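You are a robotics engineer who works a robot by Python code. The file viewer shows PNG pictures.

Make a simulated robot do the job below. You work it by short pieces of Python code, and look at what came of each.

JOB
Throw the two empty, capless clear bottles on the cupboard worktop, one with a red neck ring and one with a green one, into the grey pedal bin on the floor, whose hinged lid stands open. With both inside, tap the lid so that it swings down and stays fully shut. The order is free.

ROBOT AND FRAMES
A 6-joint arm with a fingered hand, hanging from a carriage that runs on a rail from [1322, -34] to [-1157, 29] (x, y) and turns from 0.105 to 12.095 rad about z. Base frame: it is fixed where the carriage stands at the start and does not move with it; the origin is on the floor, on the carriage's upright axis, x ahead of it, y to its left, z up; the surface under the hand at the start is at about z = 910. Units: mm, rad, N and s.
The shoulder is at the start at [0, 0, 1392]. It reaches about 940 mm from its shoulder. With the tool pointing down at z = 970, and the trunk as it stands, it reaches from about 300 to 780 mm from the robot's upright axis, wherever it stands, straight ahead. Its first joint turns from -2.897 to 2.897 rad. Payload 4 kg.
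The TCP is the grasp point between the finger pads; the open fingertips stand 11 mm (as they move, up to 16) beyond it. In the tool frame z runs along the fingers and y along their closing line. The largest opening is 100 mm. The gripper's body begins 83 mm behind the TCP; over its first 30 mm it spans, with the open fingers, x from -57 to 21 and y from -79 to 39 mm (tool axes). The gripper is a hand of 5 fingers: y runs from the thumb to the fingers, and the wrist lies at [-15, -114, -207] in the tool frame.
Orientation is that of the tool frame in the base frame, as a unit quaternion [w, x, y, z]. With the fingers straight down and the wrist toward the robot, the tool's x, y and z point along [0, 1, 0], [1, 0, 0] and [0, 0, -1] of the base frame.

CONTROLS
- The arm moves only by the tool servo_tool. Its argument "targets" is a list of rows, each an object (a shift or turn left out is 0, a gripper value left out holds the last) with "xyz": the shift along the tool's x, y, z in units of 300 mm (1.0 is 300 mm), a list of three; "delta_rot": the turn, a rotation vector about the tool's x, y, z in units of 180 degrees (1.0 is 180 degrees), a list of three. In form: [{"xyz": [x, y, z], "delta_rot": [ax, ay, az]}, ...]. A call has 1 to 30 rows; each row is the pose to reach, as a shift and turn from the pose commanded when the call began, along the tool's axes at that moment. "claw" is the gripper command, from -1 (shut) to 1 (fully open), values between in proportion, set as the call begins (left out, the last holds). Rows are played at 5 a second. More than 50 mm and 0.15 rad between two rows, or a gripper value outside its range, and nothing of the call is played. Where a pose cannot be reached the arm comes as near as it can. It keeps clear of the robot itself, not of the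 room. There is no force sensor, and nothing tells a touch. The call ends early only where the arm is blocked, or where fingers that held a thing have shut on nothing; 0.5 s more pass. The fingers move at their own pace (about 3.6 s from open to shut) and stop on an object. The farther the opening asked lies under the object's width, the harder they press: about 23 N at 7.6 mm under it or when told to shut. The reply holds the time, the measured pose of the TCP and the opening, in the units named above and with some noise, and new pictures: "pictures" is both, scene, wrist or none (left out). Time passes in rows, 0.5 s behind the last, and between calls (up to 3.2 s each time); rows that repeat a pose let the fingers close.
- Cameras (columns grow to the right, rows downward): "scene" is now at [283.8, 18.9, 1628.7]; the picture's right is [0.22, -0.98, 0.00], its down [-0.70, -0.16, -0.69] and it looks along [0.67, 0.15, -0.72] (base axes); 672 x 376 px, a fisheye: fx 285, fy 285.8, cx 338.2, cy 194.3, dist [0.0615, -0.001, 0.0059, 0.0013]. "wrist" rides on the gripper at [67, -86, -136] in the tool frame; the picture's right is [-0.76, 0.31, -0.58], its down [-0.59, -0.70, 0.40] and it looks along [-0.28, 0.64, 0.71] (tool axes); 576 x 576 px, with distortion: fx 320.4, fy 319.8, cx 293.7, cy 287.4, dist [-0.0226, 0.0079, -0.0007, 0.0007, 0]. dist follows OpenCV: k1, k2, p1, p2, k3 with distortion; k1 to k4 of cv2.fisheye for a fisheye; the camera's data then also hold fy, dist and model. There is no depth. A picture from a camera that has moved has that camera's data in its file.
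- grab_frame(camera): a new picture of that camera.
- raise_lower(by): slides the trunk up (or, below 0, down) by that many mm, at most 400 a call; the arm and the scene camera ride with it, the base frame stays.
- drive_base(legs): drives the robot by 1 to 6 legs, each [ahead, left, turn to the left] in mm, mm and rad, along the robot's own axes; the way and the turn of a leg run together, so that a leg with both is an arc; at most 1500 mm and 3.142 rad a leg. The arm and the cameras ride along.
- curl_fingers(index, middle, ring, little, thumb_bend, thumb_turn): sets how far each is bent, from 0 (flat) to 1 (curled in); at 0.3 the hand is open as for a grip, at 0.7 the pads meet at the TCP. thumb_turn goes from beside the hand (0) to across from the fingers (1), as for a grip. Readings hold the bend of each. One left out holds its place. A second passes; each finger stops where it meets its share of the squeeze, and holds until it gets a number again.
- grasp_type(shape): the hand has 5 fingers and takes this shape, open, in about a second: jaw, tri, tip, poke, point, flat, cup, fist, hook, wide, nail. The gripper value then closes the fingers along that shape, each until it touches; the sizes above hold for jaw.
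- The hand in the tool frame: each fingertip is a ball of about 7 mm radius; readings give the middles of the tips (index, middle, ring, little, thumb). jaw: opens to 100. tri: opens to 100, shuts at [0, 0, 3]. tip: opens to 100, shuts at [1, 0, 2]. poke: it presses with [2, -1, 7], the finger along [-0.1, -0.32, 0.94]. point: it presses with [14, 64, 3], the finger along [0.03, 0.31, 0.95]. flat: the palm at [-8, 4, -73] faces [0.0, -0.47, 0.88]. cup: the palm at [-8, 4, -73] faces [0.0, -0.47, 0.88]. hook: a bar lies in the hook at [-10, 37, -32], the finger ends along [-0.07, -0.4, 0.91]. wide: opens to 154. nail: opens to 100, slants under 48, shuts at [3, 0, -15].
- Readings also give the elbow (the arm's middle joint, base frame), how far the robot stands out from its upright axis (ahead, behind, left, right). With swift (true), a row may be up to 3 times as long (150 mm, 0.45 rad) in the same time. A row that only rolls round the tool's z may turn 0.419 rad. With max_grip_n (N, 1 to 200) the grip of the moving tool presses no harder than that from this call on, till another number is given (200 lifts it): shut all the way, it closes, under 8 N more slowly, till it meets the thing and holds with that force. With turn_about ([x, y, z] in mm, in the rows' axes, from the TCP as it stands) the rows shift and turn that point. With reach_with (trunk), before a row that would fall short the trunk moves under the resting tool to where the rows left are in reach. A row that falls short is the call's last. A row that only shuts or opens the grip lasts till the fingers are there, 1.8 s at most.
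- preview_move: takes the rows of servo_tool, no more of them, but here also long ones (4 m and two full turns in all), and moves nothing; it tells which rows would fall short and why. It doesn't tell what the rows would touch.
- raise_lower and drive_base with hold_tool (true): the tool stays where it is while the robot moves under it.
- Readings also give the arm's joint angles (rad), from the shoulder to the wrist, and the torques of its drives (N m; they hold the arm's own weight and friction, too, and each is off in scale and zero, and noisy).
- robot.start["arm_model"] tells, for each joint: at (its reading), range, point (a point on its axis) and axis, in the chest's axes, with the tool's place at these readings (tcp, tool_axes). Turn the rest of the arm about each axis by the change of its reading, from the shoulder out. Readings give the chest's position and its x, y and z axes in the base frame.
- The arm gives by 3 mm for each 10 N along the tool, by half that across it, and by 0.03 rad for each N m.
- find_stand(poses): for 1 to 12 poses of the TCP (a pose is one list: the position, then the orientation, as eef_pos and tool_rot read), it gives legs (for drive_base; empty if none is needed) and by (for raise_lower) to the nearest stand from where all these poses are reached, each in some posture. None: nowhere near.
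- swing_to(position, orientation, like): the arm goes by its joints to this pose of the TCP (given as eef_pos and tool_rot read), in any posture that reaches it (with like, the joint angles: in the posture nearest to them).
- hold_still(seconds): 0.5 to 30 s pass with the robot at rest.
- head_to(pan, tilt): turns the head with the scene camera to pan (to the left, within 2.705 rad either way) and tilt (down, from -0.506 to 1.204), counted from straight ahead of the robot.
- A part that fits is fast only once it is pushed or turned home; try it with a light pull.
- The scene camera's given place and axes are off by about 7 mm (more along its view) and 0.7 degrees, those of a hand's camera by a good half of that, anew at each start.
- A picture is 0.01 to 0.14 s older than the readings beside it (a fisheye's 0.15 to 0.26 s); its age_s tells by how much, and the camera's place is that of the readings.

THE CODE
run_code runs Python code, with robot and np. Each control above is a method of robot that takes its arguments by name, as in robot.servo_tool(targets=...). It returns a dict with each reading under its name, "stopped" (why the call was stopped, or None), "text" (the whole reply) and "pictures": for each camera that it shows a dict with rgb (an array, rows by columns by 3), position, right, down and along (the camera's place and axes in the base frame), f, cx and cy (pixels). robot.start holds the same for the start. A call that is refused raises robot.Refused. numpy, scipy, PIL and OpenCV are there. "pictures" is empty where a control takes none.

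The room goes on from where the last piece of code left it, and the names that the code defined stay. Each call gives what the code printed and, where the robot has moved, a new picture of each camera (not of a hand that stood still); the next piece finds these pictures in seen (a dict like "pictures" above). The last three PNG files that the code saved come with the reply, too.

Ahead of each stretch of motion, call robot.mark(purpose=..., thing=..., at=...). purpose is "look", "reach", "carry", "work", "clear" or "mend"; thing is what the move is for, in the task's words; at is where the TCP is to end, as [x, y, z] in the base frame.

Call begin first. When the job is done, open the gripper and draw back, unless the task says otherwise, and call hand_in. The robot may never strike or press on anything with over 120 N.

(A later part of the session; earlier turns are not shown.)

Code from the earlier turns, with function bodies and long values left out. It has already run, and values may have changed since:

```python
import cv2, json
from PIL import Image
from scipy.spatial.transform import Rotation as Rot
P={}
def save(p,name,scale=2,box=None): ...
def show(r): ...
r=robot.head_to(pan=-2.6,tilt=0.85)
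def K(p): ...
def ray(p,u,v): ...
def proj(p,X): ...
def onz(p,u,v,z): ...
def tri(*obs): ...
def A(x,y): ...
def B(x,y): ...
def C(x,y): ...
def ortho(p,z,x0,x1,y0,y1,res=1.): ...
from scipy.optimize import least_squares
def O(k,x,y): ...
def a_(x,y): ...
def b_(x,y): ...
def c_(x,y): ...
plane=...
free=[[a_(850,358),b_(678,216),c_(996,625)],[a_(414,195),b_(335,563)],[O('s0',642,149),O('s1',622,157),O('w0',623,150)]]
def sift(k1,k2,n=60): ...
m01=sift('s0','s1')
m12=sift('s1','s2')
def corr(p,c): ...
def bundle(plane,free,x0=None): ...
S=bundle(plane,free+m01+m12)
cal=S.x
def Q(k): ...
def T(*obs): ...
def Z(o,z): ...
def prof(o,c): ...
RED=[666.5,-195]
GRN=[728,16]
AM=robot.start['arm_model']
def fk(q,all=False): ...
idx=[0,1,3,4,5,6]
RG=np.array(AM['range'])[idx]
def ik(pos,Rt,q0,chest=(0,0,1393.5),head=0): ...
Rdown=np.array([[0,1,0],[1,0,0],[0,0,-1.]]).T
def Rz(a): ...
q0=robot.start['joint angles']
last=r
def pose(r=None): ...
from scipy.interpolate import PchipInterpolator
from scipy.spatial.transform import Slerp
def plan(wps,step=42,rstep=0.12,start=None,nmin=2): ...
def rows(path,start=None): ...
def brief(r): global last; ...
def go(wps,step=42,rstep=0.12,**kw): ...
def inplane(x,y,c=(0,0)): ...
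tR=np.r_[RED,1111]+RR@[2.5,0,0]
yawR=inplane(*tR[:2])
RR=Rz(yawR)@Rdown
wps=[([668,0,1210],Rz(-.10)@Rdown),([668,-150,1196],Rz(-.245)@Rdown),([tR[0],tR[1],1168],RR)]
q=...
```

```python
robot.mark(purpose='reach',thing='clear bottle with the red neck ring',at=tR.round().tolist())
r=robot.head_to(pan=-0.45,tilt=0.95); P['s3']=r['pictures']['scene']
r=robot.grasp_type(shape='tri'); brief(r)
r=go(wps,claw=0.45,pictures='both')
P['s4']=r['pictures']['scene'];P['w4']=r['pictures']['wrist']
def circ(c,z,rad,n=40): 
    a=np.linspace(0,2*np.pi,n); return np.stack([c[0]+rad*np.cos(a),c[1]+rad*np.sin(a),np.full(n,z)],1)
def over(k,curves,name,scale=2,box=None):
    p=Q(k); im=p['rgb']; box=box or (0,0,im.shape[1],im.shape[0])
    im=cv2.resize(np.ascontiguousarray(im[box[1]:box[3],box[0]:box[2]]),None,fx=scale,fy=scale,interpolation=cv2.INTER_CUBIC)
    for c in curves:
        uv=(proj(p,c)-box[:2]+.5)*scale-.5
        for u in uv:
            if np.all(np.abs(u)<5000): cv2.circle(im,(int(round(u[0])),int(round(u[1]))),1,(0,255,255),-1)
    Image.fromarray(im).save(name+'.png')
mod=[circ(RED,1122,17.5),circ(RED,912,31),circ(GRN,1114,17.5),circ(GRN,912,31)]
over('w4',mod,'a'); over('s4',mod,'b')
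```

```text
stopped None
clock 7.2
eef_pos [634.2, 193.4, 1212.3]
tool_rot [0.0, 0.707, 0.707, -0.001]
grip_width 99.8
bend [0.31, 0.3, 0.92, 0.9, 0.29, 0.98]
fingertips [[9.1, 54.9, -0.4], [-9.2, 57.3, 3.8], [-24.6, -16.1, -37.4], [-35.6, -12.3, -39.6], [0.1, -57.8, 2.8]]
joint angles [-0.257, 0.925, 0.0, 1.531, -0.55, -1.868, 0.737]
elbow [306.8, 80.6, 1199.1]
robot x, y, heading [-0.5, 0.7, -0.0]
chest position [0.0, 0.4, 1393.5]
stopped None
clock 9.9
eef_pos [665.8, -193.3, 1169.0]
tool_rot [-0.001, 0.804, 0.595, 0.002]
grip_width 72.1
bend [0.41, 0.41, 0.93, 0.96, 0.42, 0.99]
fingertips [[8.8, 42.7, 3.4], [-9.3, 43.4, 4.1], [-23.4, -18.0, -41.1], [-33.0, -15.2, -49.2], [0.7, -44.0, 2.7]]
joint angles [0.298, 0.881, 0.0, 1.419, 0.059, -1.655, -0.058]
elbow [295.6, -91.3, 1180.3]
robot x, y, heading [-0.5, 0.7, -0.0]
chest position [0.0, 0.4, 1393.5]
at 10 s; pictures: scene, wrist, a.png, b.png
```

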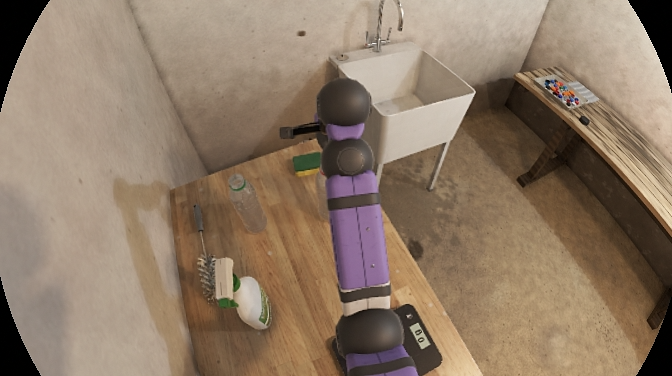

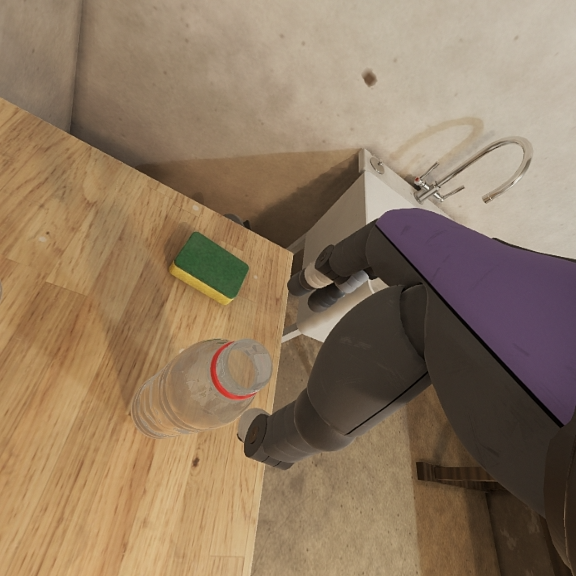

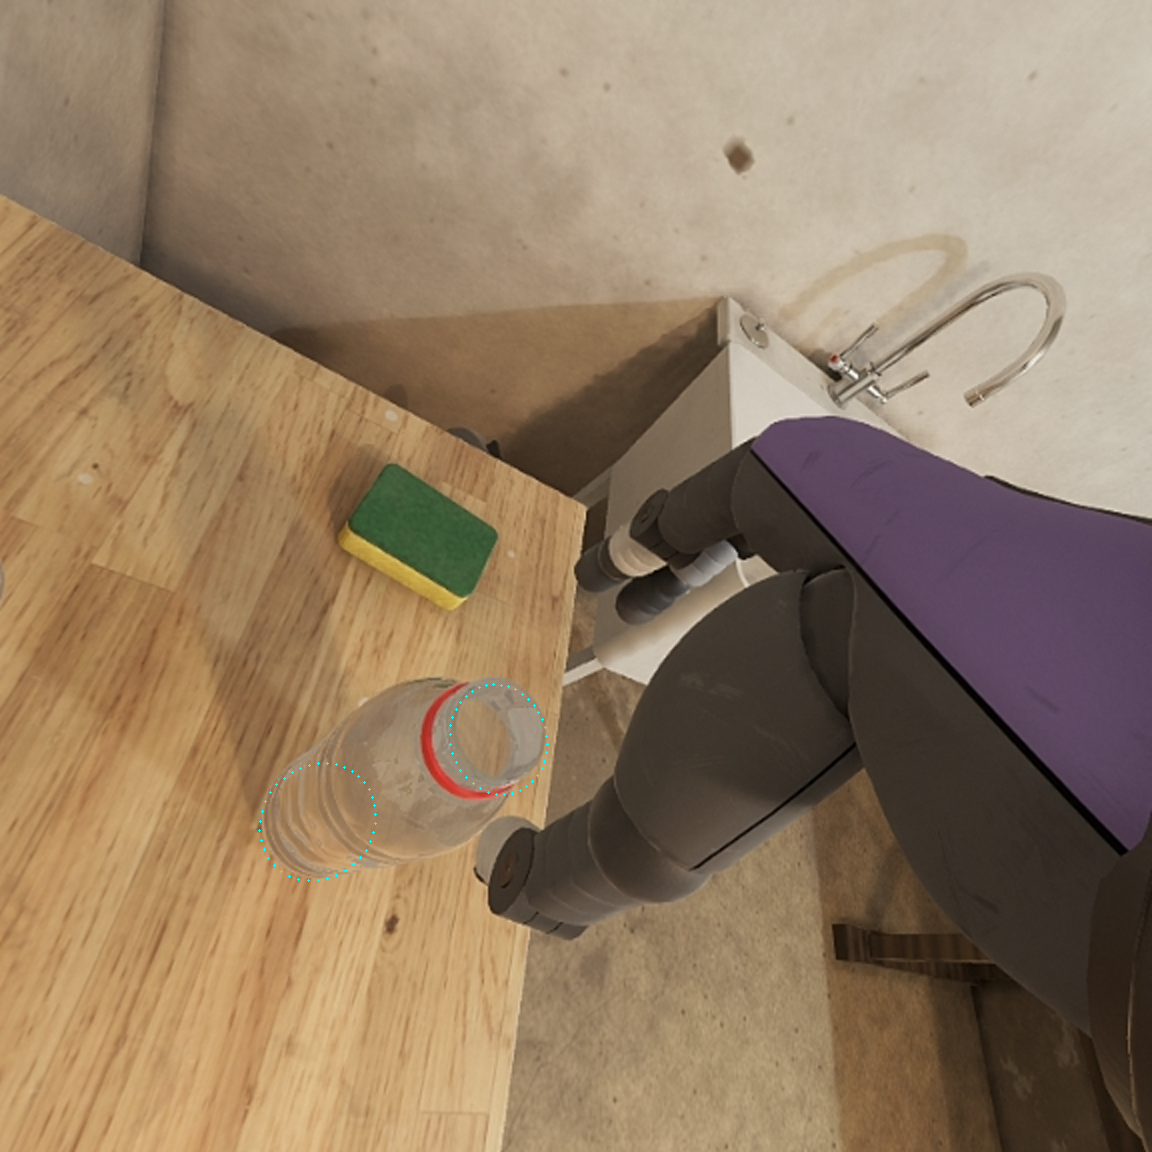

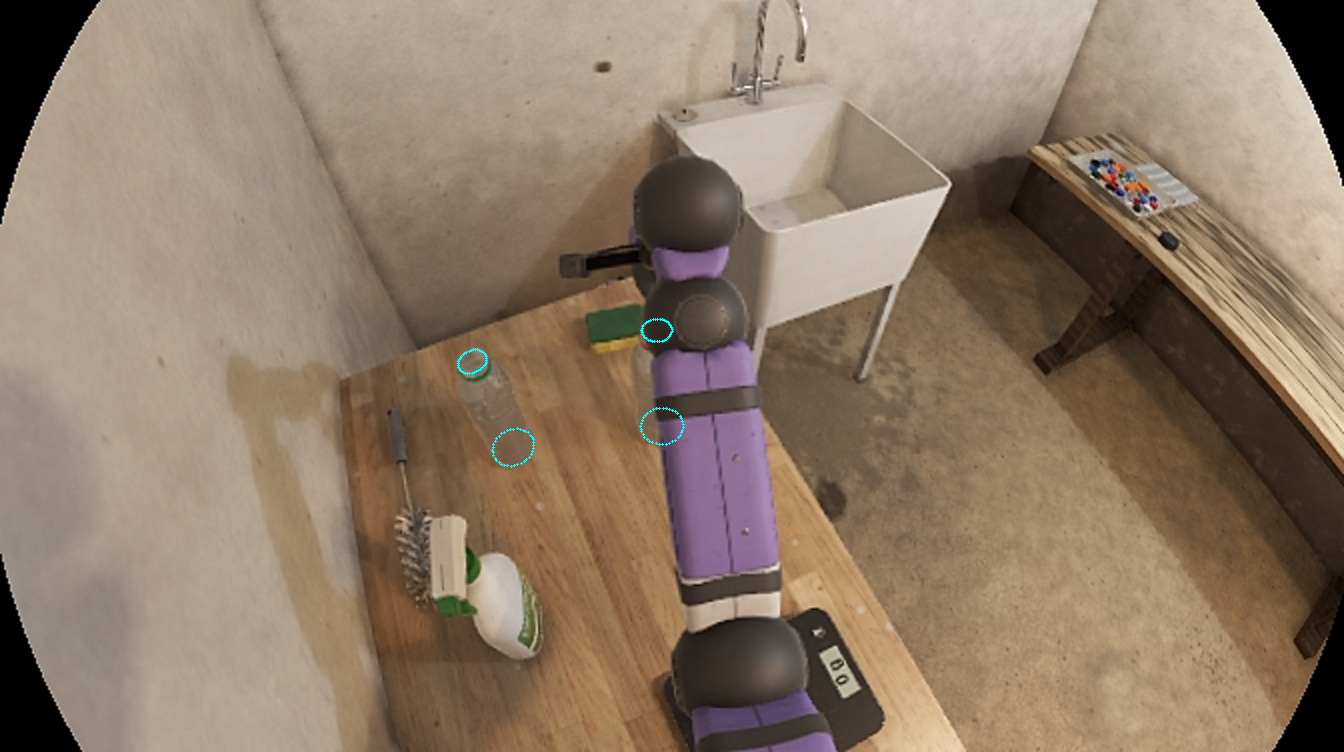

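```python
print('mouth',T(('w4',247.3,367.3),c_(996,625),a_(850,358)))
print('thing',T(('w4',247,221),a_(787,165)))
print('wall spot',T(('w4',369,78),('s4',301,33),('s0',494.5,102),('s1',90,113)))
print('sink corner',T(('w4',362,149),('s0',510,136),('s1',129,121)))
save(P['w4'],'a',10,(205,195,275,245)); save(P['s0'],'b',12,(425,185,485,225))
p,R=pose(); tips=np.array(last['fingertips'])@R.T+p
print(proj(Q('w4'),tips)*2+.5)
```

```text
mouth (array([ 665.8, -192. , 1123.8]), [np.float64(0.2), np.float64(0.2), np.float64(0.4)])
thing (array([1116.6, -295. ,  782.5]), [np.float64(1.5), np.float64(1.5)])
wall spot (array([1627.4, -479.4, 1018.1]), [np.float64(2.0), np.float64(2.6), np.float64(2.1), np.float64(3.1)])
sink corner (array([1597. , -616.1,  855.1]), [np.float64(1.7), np.float64(3.5), np.float64(5.1)])
[[595.527 573.347]
 [637.577 606.575]
 [745.438 777.673]
 [807.374 781.829]
 [507.516 860.826]]
at 10 s; pictures: a.png, b.png
```

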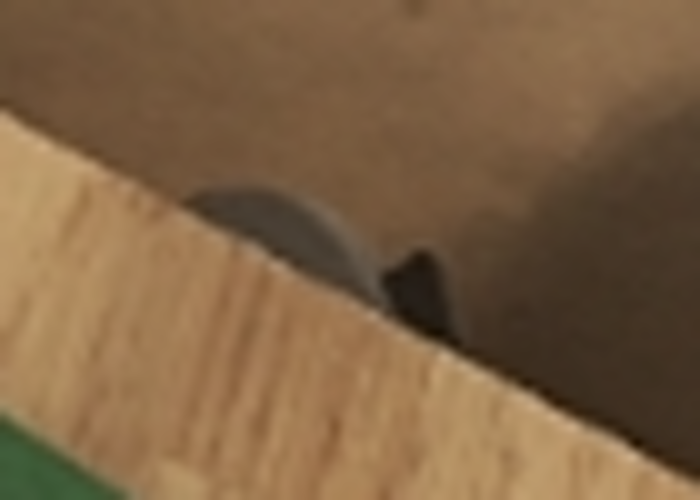

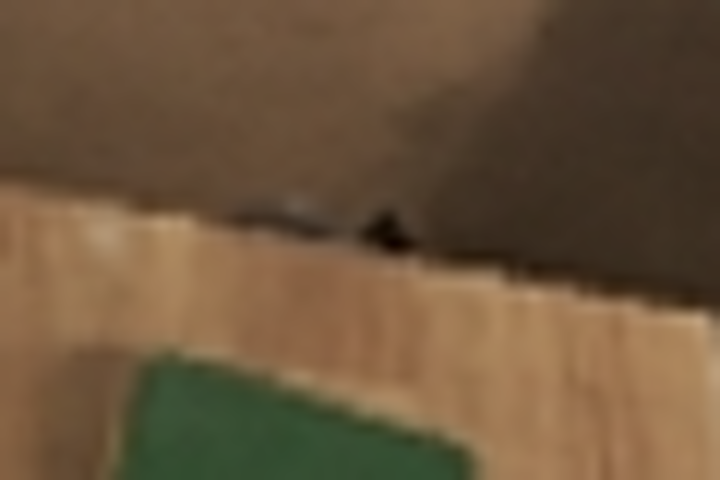

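```python
tR=np.array([665.8,-192.7,1112.5]); RR=Rz(inplane(*tR[:2]))@Rdown
robot.mark(purpose='reach',thing='clear bottle with the red neck ring',at=tR.tolist())
r=go([(tR,RR)],step=25,claw=0.2)
r=robot.servo_tool(targets=[{}],claw=-1,max_grip_n=10,pictures='both'); brief(r)
P['w5']=r['pictures']['wrist']; save(P['w5'],'a',3,(130,220,420,500))
```

```text
stopped None
clock 11.2
eef_pos [667.3, -193.8, 1112.2]
tool_rot [-0.002, 0.807, 0.591, 0.001]
grip_width 59.4
bend [0.47, 0.47, 0.94, 0.96, 0.46, 1.0]
fingertips [[9.3, 37.3, 4.0], [-8.7, 35.9, 2.5], [-23.7, -17.0, -40.5], [-33.0, -15.2, -49.2], [0.0, -36.6, 3.2]]
joint angles [0.297, 0.798, 0.0, 1.389, 0.054, -1.543, -0.045]
elbow [279.3, -83.4, 1161.5]
robot x, y, heading [-0.5, 0.7, -0.0]
chest position [0.1, 0.4, 1393.5]
stopped None
clock 13.7
eef_pos [667.0, -193.8, 1112.3]
tool_rot [-0.001, 0.807, 0.591, 0.002]
grip_width 25.1
bend [0.6, 0.62, 0.97, 1.0, 0.57, 1.0]
fingertips [[9.1, 16.8, 3.8], [-8.5, 17.0, 2.9], [-23.3, -17.5, -47.2], [-31.6, -17.5, -56.2], [0.1, -24.3, 1.7]]
joint angles [0.297, 0.796, 0.0, 1.393, 0.052, -1.543, -0.044]
elbow [277.0, -85.7, 1162.1]
robot x, y, heading [-0.5, 0.7, -0.0]
chest position [0.0, 0.4, 1393.5]
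at 14 s; pictures: scene, wrist, a.png
```

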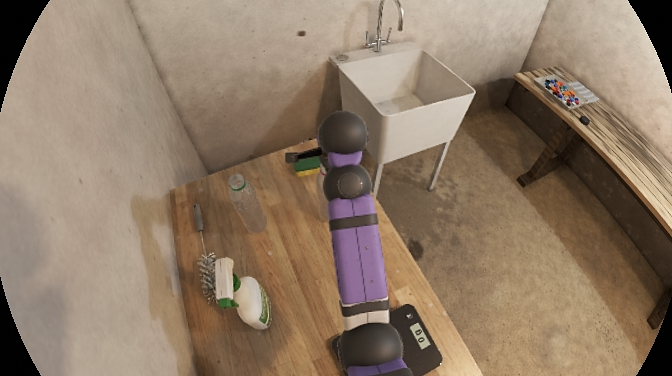

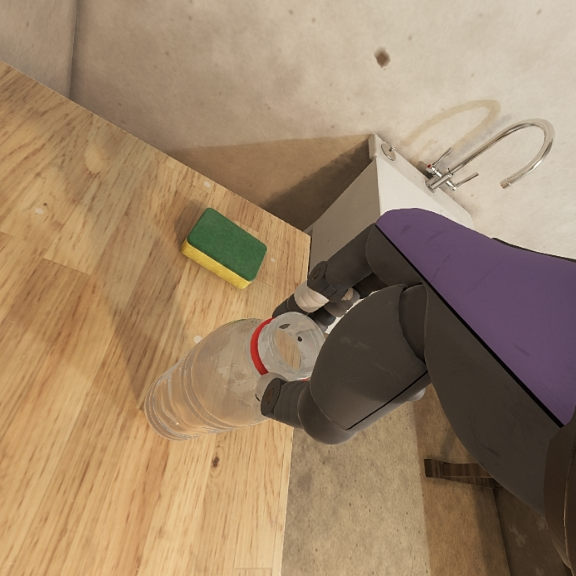

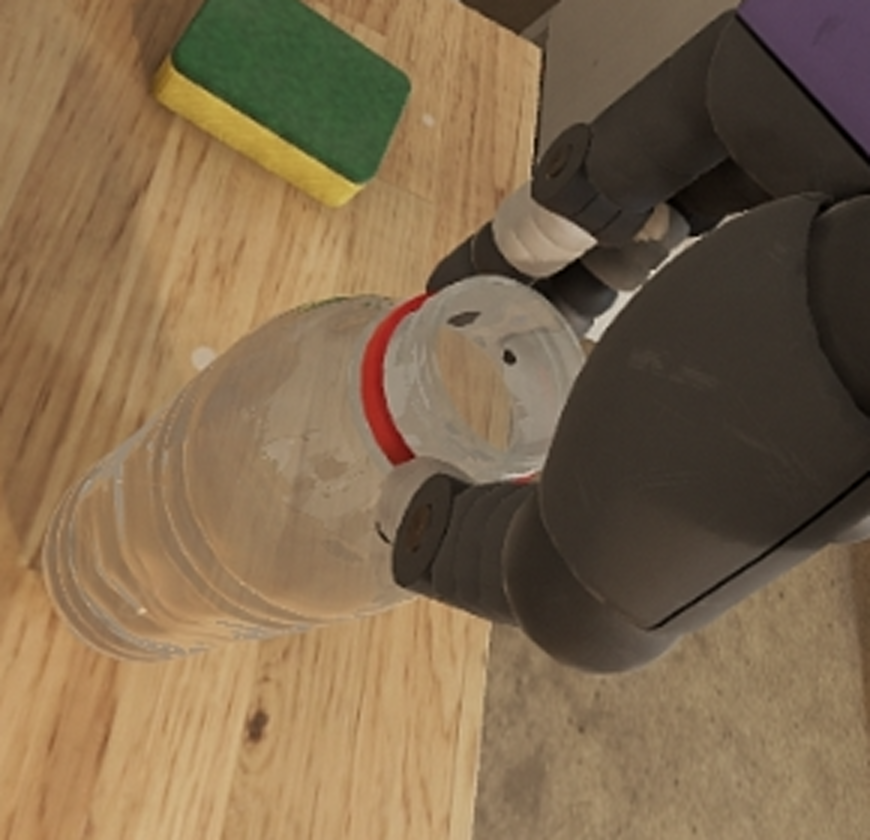

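```python
robot.mark(purpose='carry',thing='clear bottle with the red neck ring',at=[667,-194,1252])
r=robot.raise_lower(by=140); brief(r)
def grab(n):
    P['s%s'%n]=robot.grab_frame(camera='scene')['pictures']['scene']; P['w%s'%n]=robot.grab_frame(camera='wrist')['pictures']['wrist']
grab(6); save(P['s6'],'a',2); save(P['w6'],'b',2)
```

```text
stopped None
clock 15.9
eef_pos [667.6, -192.8, 1251.2]
tool_rot [-0.002, 0.807, 0.591, 0.001]
grip_width 25.1
bend [0.61, 0.63, 1.0, 1.0, 0.56, 1.0]
fingertips [[9.1, 16.8, 3.8], [-7.5, 15.7, 2.7], [-22.0, -19.6, -54.6], [-31.9, -16.7, -63.4], [-0.1, -24.6, 3.2]]
joint angles [0.297, 0.796, 0.0, 1.391, 0.058, -1.543, -0.047]
elbow [280.1, -85.4, 1301.0]
robot x, y, heading [-0.5, 0.7, -0.0]
chest position [-0.1, -0.3, 1532.6]
at 16 s; pictures: scene, wrist, a.png, b.png
```

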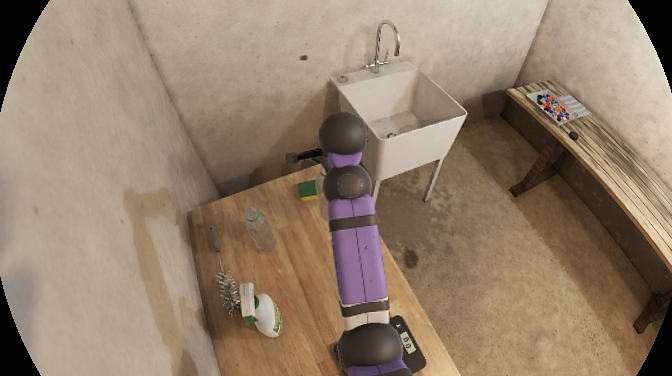

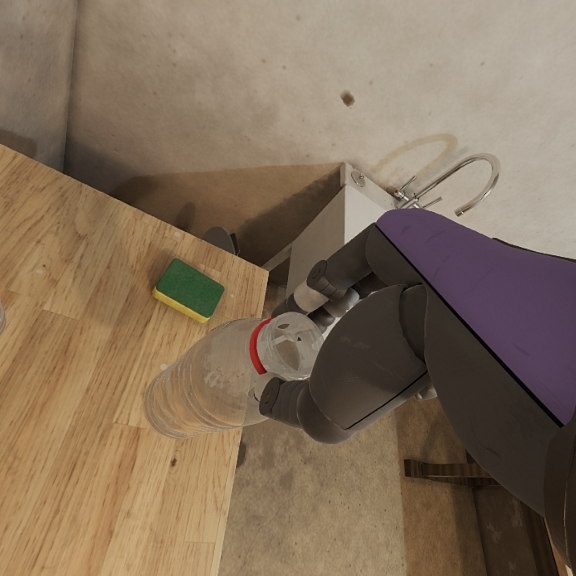

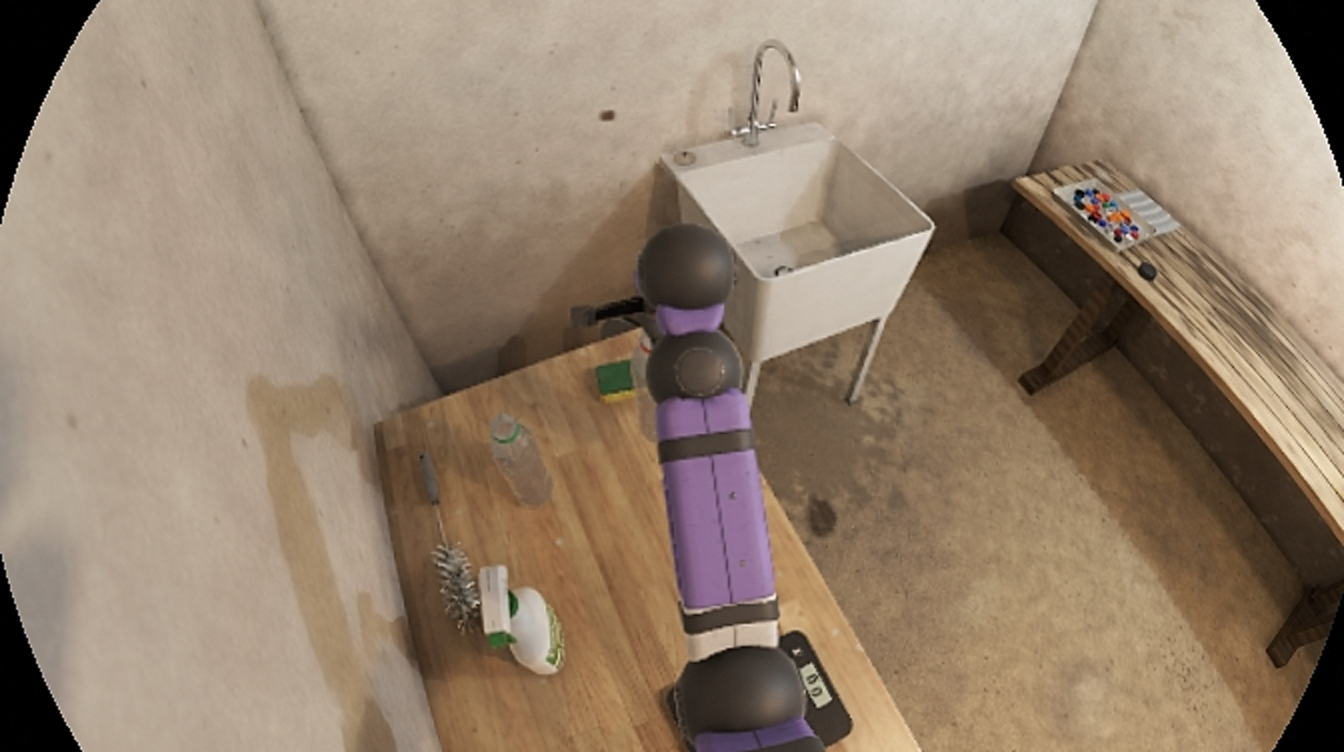

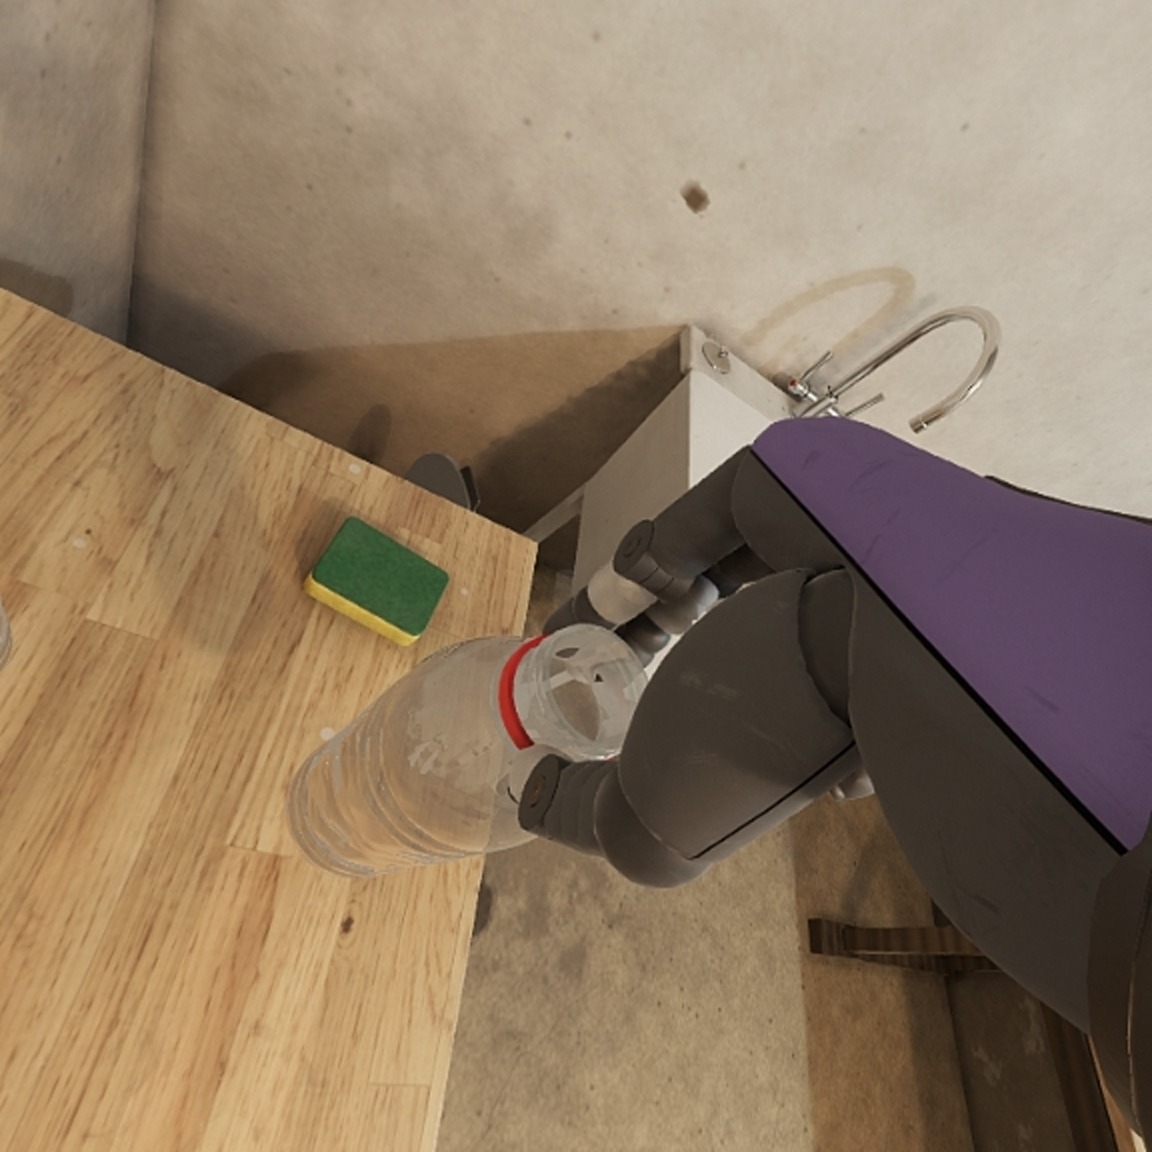

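```python
save(P['w6'],'a',10,(190,205,260,265)); save(P['s6'],'b',10,(275,135,345,185))
print(T(('w4',247.2,219.7),('w6',234,233),('s0',457.2,202.3)))
print(T(('w4',247.2,219.7),('w6',234,233)))
print(T(('w4',231,213.3),('w6',218,226),('s0',448,201.5)))
```

```text
(array([1288.1, -358. ,  612.6]), [np.float64(0.3), np.float64(0.6), np.float64(0.7)])
(array([1284.7, -357.1,  616.3]), [np.float64(0.3), np.float64(0.3)])
(array([1276.8, -303.6,  619.3]), [np.float64(1.8), np.float64(3.1), np.float64(3.0)])
at 16 s; pictures: a.png, b.png
```

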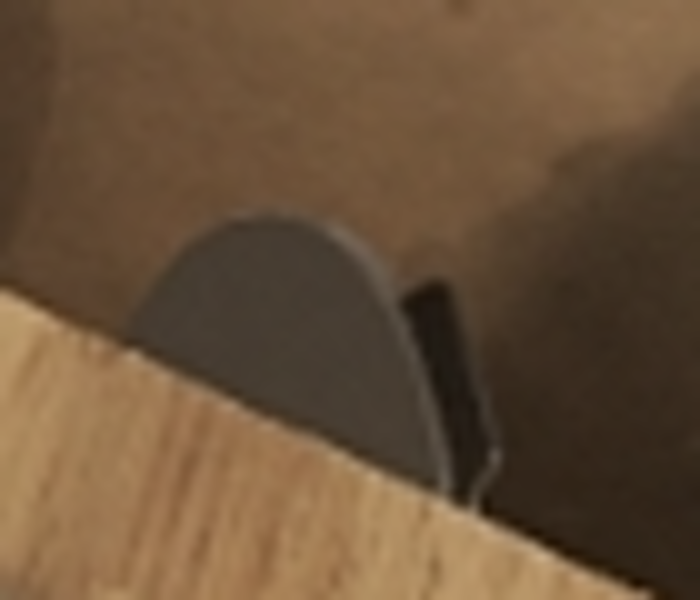

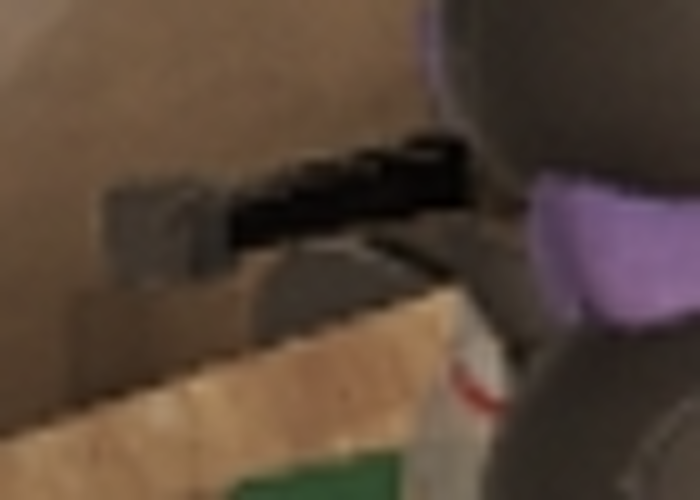

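```python
robot.mark(purpose='carry',thing='clear bottle with the red neck ring',at=[1227,-207,1251])
r=robot.drive_base(legs=[[560,-14,0]]); brief(r); print(r['stands out'])
grab(7); save(P['s7'],'a',2); save(P['w7'],'b',4,(0,320,256,576))
```

```text
stopped None
clock 19.3
eef_pos [1232.7, -197.7, 1252.3]
tool_rot [-0.001, 0.802, 0.598, 0.0]
grip_width 25.1
bend [0.61, 0.63, 1.0, 1.0, 0.56, 1.0]
fingertips [[9.1, 16.8, 3.8], [-7.5, 15.7, 2.7], [-22.0, -19.6, -54.6], [-31.9, -16.7, -63.4], [-0.1, -24.6, 3.2]]
joint angles [0.297, 0.796, 0.0, 1.393, 0.056, -1.545, -0.047]
elbow [842.3, -94.7, 1299.5]
robot x, y, heading [563.4, -14.6, 0.017]
chest position [561.9, -15.4, 1531.7]
[717.0, 96.0, 94.0, 260.0]
at 19 s; pictures: scene, wrist, a.png, b.png
```

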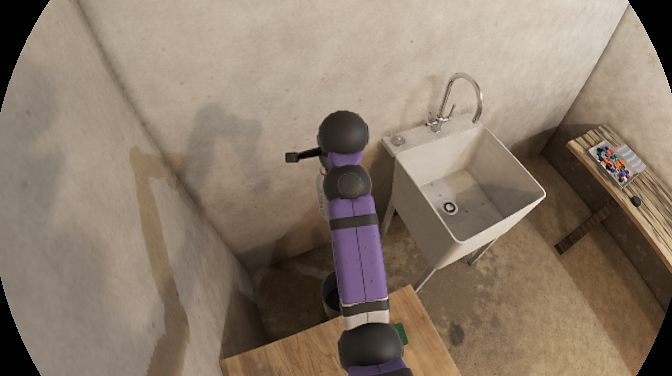

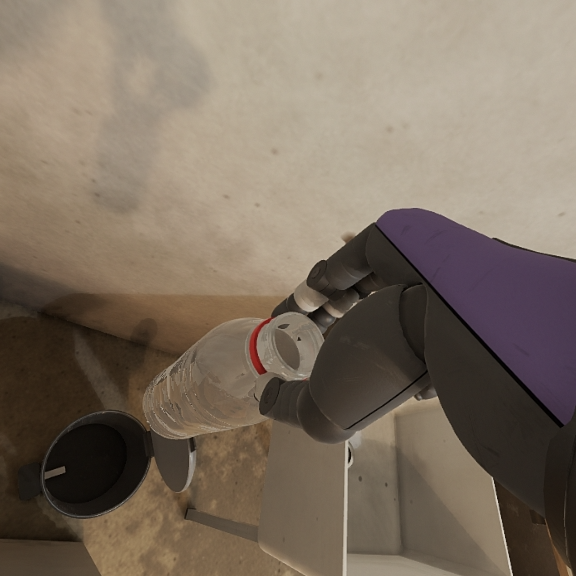

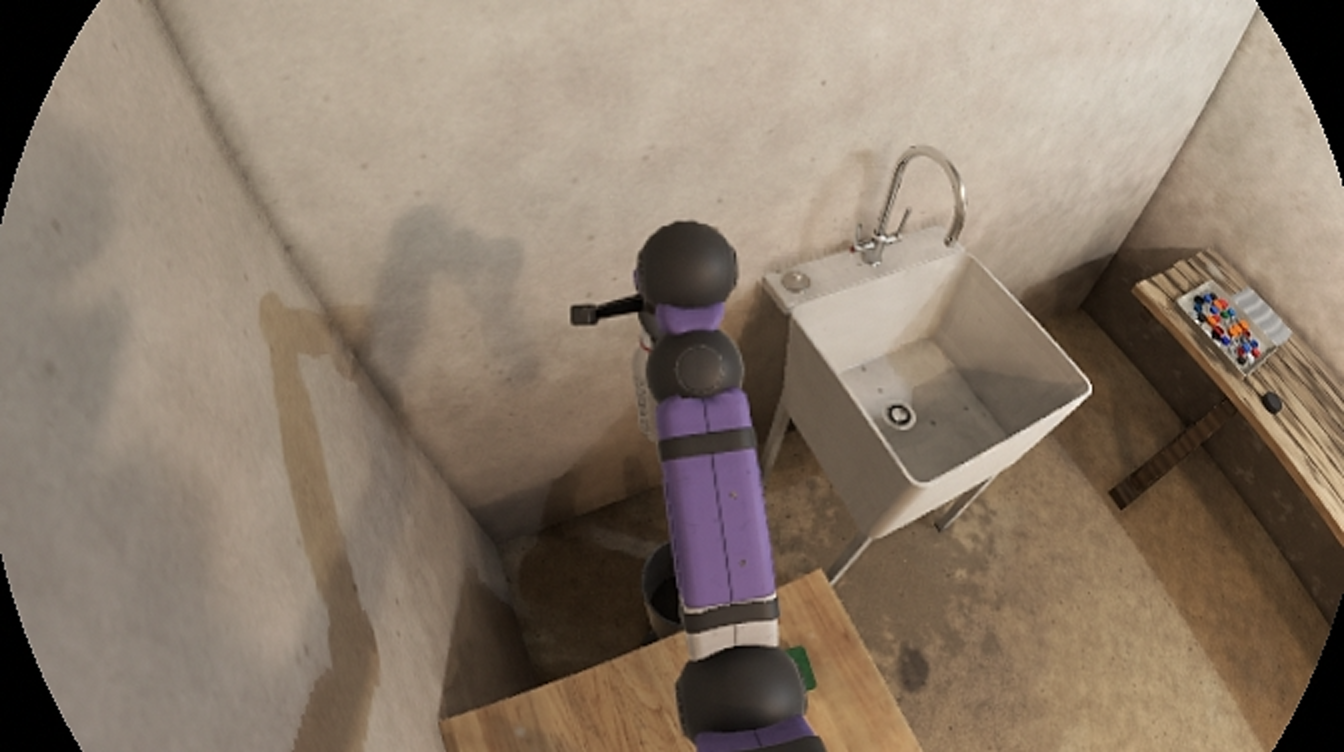

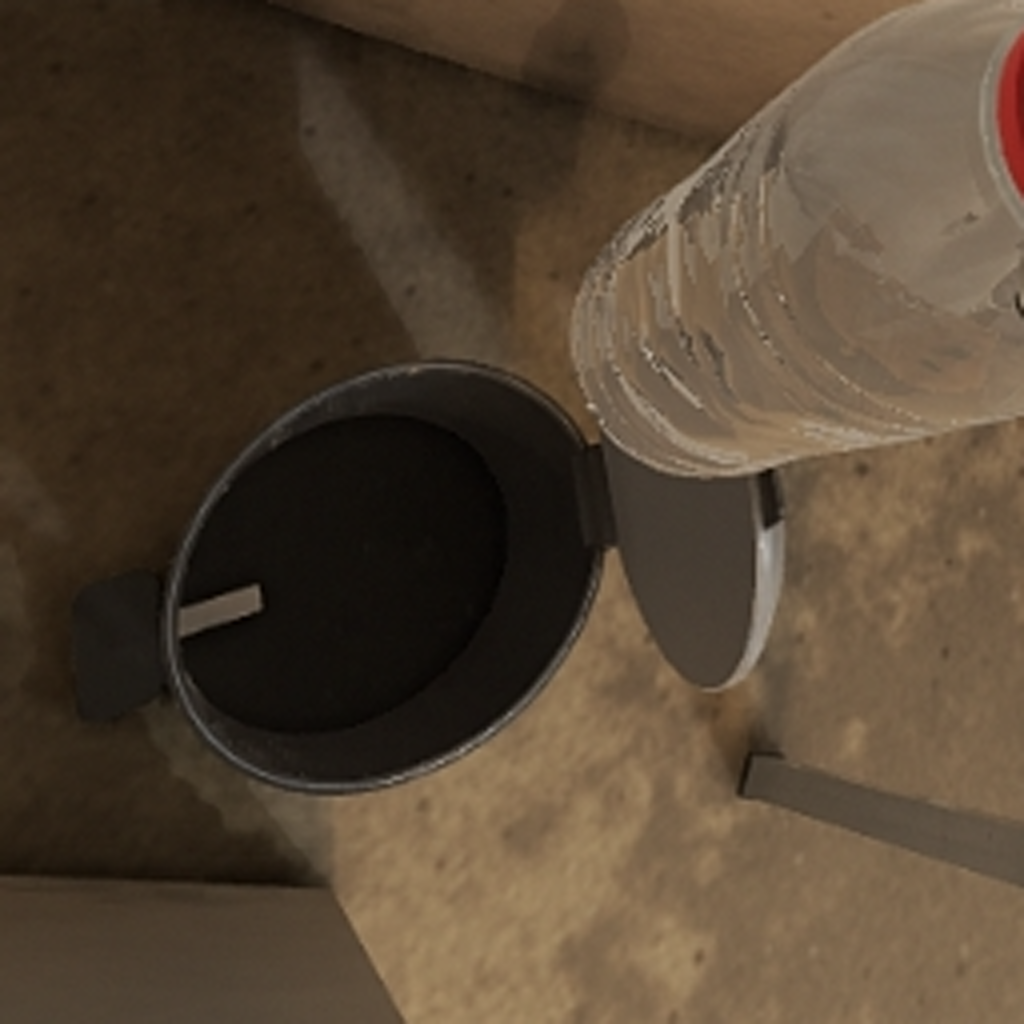

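```python
def w7(x,y): return ('w7',(x+.5)/4-.5,320+(y+.5)/4-.5)
def fitc(pts):
    pts=np.array(pts)[:,:2]; s=least_squares(lambda x:np.linalg.norm(pts-x[:2],axis=1)-x[2],np.r_[pts.mean(0),100]); return s.x.round(1),np.abs(s.fun).max().round(1)
rim=[(162,620),(185,530),(250,440),(330,385),(440,359),(530,382),(600,575),(545,675),(450,760),(335,796),(240,770),(180,700)]
bot=[(235,480),(300,432),(390,414),(470,443),(507,525),(480,625),(400,705),(305,733),(230,718)]
print('bottom',fitc([Z(w7(*p),10) for p in bot]))
for z in (300,330,360,390,420): print(z,fitc([Z(w7(*p),z) for p in rim]),Z(w7(600,445),z),Z(w7(616,546),z))
def h(k,x,y): return (k,(x+.5)/2-.5,(y+.5)/2-.5)
for z in (300,330,360,390,420): print(z,[Z(h('s7',*p),z) for p in[(665,545),(647,562),(642,585),(650,610),(670,627)]])
print('handle',T(w7(781,518),('w6',239.5,250.5)))
print('tap',T(h('s7',949,243),h('s6',795,107),h('w6',918,426)),T(h('s7',920,150),h('s6',775,44),h('w6',965,312)))
print('sink corner',T(h('s7',918,484),h('s6',762,278)))
print('wall base',Z(w7(270,0),0),Z(w7(725,140),0),Z(h('s7',500,543),0))
print('cupboard',Z(w7(0,873),0),Z(w7(332,886),0), Z(h('s7',821,570),909),Z(h('s7',441,720),909))
print('pedal',Z(w7(75,600),20),Z(w7(82,720),20))
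print('sprayer',T(h('s4',448,517),h('s6',493,567)),T(h('s4',456,613),h('s6',499,646)))
```

```text
bottom (array([1192.5, -237.3,  117.8]), np.float64(0.9))
300 (array([1193.4, -239.5,  127.7]), np.float64(2.9)) [1282.1 -342.1  300. ] [1218.5 -373.4  300. ]
330 (array([1192.6, -235.9,  124.1]), np.float64(2.8)) [1278.9 -335.6  330. ] [1217.1 -366.1  330. ]
360 (array([1191.9, -232.4,  120.6]), np.float64(2.7)) [1275.7 -329.2  360. ] [1215.6 -358.8  360. ]
390 (array([1191.1, -228.8,  117.1]), np.float64(2.6)) [1272.5 -322.8  390. ] [1214.2 -351.6  390. ]
420 (array([1190.4, -225.2,  113.6]), np.float64(2.6)) [1269.3 -316.4  420. ] [1212.7 -344.3  420. ]
300 [array([1315.6, -222.6,  300. ]), array([1292.1, -159.7,  300. ]), array([1239.9, -122.5,  300. ]), array([1170.4, -114.4,  300. ]), array([1108.9, -142.2,  300. ])]
330 [array([1305.6, -218.9,  330. ]), array([1282.5, -157.2,  330. ]), array([1231.3, -120.8,  330. ]), array([1163.3, -112.9,  330. ]), array([1103.1, -140.1,  330. ])]
360 [array([1295.5, -215.1,  360. ]), array([1273. , -154.8,  360. ]), array([1222.8, -119.1,  360. ]), array([1156.2, -111.4,  360. ]), array([1097.3, -138. ,  360. ])]
390 [array([1285.4, -211.4,  390. ]), array([1263.4, -152.3,  390. ]), array([1214.3, -117.4,  390. ]), array([1149.2, -109.9,  390. ]), array([1091.5, -135.9,  390. ])]
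420 [array([1275.4, -207.6,  420. ]), array([1253.8, -149.9,  420. ]), array([1205.8, -115.7,  420. ]), array([1142.1, -108.3,  420. ]), array([1085.7, -133.8,  420. ])]
handle (array([1227.5, -383.6,  616.3]), [np.float64(3.5), np.float64(3.5)])
tap (array([1359.6, -888.1, 1071.8]), [np.float64(5.7), np.float64(4.3), np.float64(1.5)]) (array([1533.3, -918. , 1178.5]), [np.float64(4.4), np.float64(12.0), np.float64(12.0)])
sink corner (array([1025. , -606.2,  865.3]), [np.float64(0.0), np.float64(0.0)])
wall base [1637.3    3.4    0. ] [1629.2 -441.4    0. ] [1642.3  238.1    0. ]
cupboard [984.3 -94.4   0. ] [ 979.1 -306.1    0. ] [ 967.5 -345.7  909. ] [989.4 265.5 909. ]
pedal [1149.  -64.   20.] [1075.8 -101.4   20. ]
sprayer (array([ 513.6,   74.8, 1173.2]), [np.float64(0.1), np.float64(0.1)]) (array([ 439.2,  101.4, 1141.9]), [np.float64(1.8), np.float64(1.8)])
at 19 s; pictures: none, as the robot has not moved
```

```python
def leg(xt,th):
    x,y,h0=last['robot x, y, heading']; yt=-34+(xt-1322)*(63/-2479)
    v=Rz(-(h0+th/2))@[xt-x,yt-y,0]/np.sinc(th/2/np.pi); return [float(v[0]),float(v[1]),th]
robot.mark(purpose='carry',thing='clear bottle with the red neck ring',at=[1190,-235,500])
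L=leg(1120,-0.88); print(L)
r=robot.drive_base(legs=[L]); brief(r); print(r['text'][:300])
r=robot.head_to(pan=-0.3,tilt=1.2); last=r
grab(8); save(P['s8'],'a',2)
```

```text
[530.3461126778799, 222.58700449564887, -0.88]
stopped None
clock 22.6
eef_pos [1400.7, -662.5, 1250.9]
tool_rot [-0.002, 0.98, 0.197, 0.001]
grip_width 25.1
bend [0.61, 0.63, 1.0, 1.0, 0.56, 1.0]
fingertips [[9.1, 16.8, 3.8], [-7.5, 15.7, 2.7], [-22.0, -19.6, -54.6], [-31.9, -16.7, -63.4], [-0.1, -24.6, 3.2]]
joint angles [0.297, 0.796, 0.0, 1.393, 0.058, -1.545, -0.047]
elbow [1234.7, -299.2, 1296.5]
robot x, y, heading [1119.4, -31.8, -0.865]
chest position [1118.4, -28.7, 1532.4]
clock: 22.6
eef_pos: [1400.7, -662.5, 1250.9]
tool_rot: [-0.002, 0.98, 0.197, 0.001]
grip_width: 25.1
shape: tri
bend: [0.61, 0.63, 1.0, 1.0, 0.56, 1.0]
fingertips: [[9.1, 16.8, 3.8], [-7.5, 15.7, 2.7], [-22.0, -19.6, -54.6], [-31.9, -16.7, -63.4], [-0.1, -24.6, 3.2]]
joint angles: [0.297, 0.796, 0.
at 24 s; pictures: scene, wrist, a.png
```

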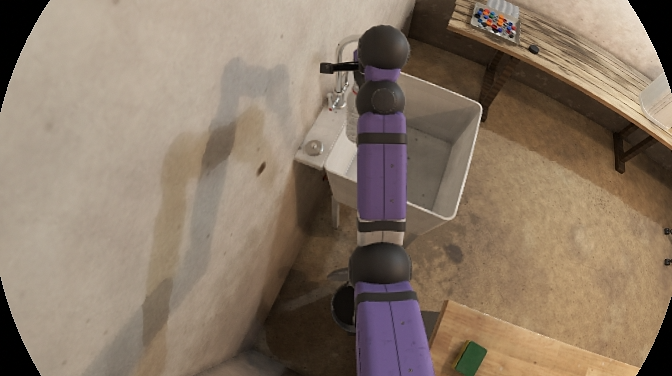

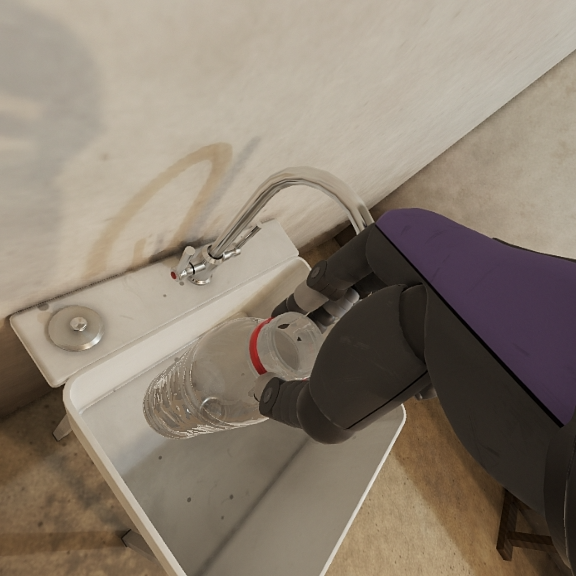

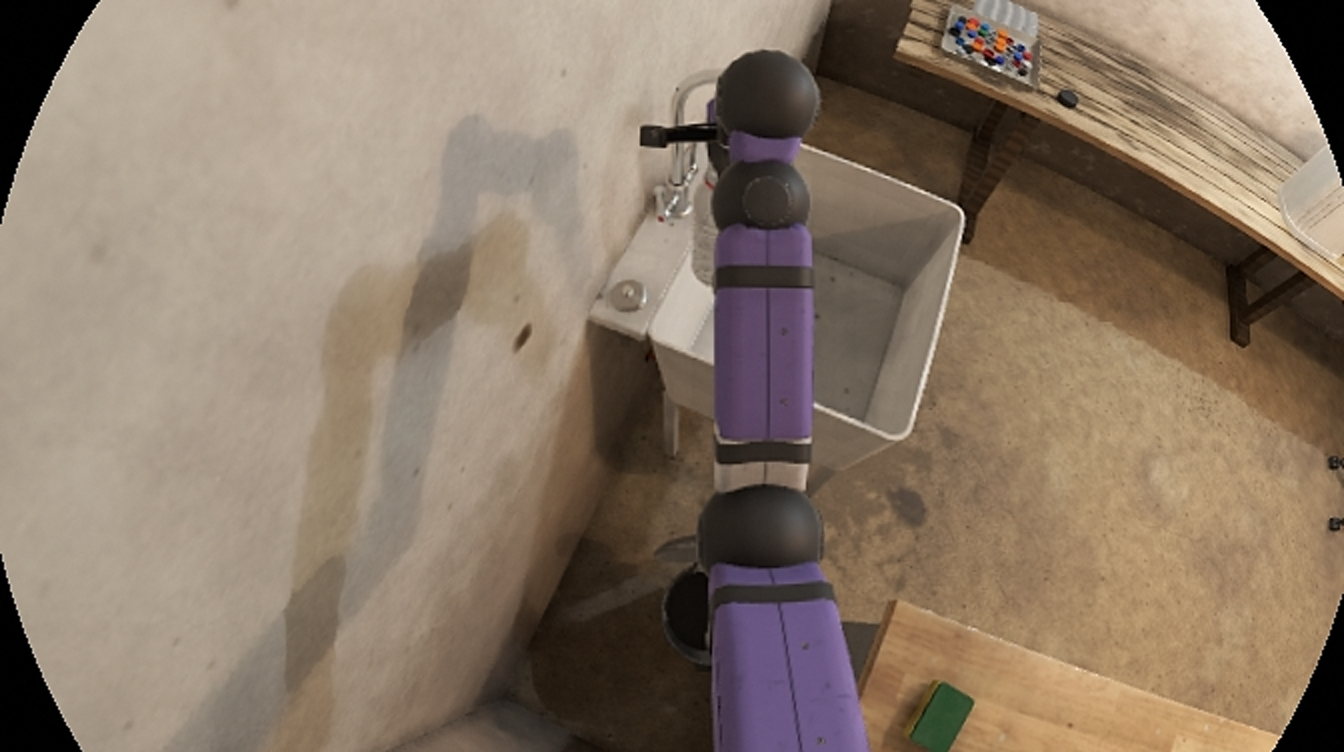

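```python
BIN=np.array([1190.,-234]); 
def chest(): return np.array(last['chest position']), last['robot x, y, heading'][2]
def polar(rad,ang,z,tilt=0):
    c,_=chest(); xy=c[:2]+rad*np.array([np.cos(ang),np.sin(ang)])
    return at(xy[0],xy[1],z,tilt)
def at(x,y,z,tilt=0):
    c,_=chest(); return (np.array([x,y,z],float),Rz(inplane(x,y,c[:2]))@Rot.from_euler('y',-tilt).as_matrix()@Rdown)
def ra(xy):
    c,_=chest(); d=np.array(xy[:2])-c[:2]; return np.linalg.norm(d),np.arctan2(d[1],d[0])
def sim(path,q=None,dz=0):
    q=last['joint angles'] if q is None else q; c,hd=chest()
    for p,R in path:
        q,e,pts=ik(p,R,q,c+[0,0,dz],hd); print(p.round(),q[idx].round(2),e,'elbow',pts[3].round(),'wrist',pts[5].round())
    return q
hx=np.array([0.89,0.45])
d1=BIN+42*hx; rb,ab=ra(d1); print(d1,rb,ab,ra(last['eef_pos']))
wps=[polar(490,-1.12,1125),polar(320,-1.07,930),polar(rb+8,ab,790),polar(rb,ab,700)]
sim(plan(wps,step=46))
print(robot.preview_move(targets=rows(plan(wps,step=46)))['text'])
over('s8',[circ(BIN,370,120)],'a',6,(300,240,400,350))
```

```text
[1227.38 -215.1 ] 215.76909509936777 -1.0429353853509742 (np.float64(694.0095748619035), np.float64(-1.1518843802828413))
[1395. -645. 1242.] [ 0.3   0.74  1.48  0.03 -1.57 -0.02] 0.0 elbow [1227. -284. 1282.] wrist [1336. -546. 1450.]
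[1381. -606. 1222.] [ 0.3   0.61  1.65  0.02 -1.62 -0.01] 0.0 elbow [1215. -252. 1250.] wrist [1322. -507. 1429.]
[1368. -569. 1199.] [ 0.3   0.49  1.79  0.01 -1.63 -0.01] 0.0 elbow [1201. -219. 1222.] wrist [1309. -470. 1406.]
[1355. -533. 1175.] [ 0.29  0.37  1.91  0.01 -1.63 -0.01] 0.0 elbow [1186. -183. 1199.] wrist [1296. -434. 1382.]
[1343. -499. 1149.] [ 0.29  0.25  2.    0.01 -1.6  -0.  ] 0.0 elbow [1170. -144. 1181.] wrist [1283. -400. 1356.]
[1331. -466. 1122.] [ 0.28  0.13  2.07  0.   -1.55 -0.  ] 0.0 elbow [1153. -105. 1169.] wrist [1271. -368. 1329.]
[1320. -436. 1092.] [ 0.27  0.01  2.11  0.01 -1.47 -0.01] 0.0 elbow [1135.  -65. 1161.] wrist [1259. -338. 1299.]
[1310. -407. 1060.] [ 0.27 -0.11  2.12 -0.01 -1.37  0.01] 0.0 elbow [1118.  -26. 1159.] wrist [1248. -309. 1267.]
[1299. -379. 1025.] [ 0.27 -0.22  2.12 -0.   -1.25  0.  ] 0.0 elbow [1101.   10. 1162.] wrist [1237. -282. 1232.]
[1289. -352.  990.] [ 0.26 -0.31  2.08  0.   -1.13 -0.  ] 0.0 elbow [1085.   41. 1167.] wrist [1227. -255. 1197.]
[1279. -326.  954.] [ 0.25 -0.39  2.03  0.   -1.   -0.  ] 0.0 elbow [1072.   67. 1175.] wrist [1216. -230. 1161.]
[1269. -301.  918.] [ 0.25 -0.45  1.96  0.   -0.86  0.  ] 0.0 elbow [1062.   87. 1182.] wrist [1205. -205. 1125.]
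[1256. -272.  883.] [ 0.24 -0.51  1.89  0.01 -0.73  0.  ] 0.0 elbow [1052.  105. 1191.] wrist [1192. -176. 1089.]
[1243. -245.  846.] [ 0.24 -0.55  1.79  0.01 -0.59  0.  ] 0.0 elbow [1046.  116. 1196.] wrist [1179. -149. 1053.]
[1234. -226.  808.] [ 0.24 -0.55  1.65  0.   -0.46  0.  ] 0.0 elbow [1046.  116. 1196.] wrist [1169. -130. 1015.]
[1230. -219.  766.] [ 0.24 -0.5   1.47 -0.   -0.33 -0.  ] 0.0 elbow [1055.  101. 1188.] wrist [1166. -123.  973.]
[1228. -216.  721.] [ 0.25 -0.41  1.24 -0.   -0.18 -0.  ] 0.0 elbow [1068.   74. 1177.] wrist [1164. -120.  928.]
[1227. -215.  700.] [ 0.24 -0.36  1.11  0.   -0.11  0.  ] 0.0 elbow [1076.   57. 1172.] wrist [1163. -119.  907.]
every row is in reach
fingertips at the last pose, as now bent (base frame): [[1245.0, -228.0, 696.0], [1229.0, -234.0, 697.0], [1200.0, -208.0, 755.0], [1193.0, -215.0, 762.0], [1219.0, -195.0, 697.0]]
at 24 s; pictures: scene, wrist, a.png
```

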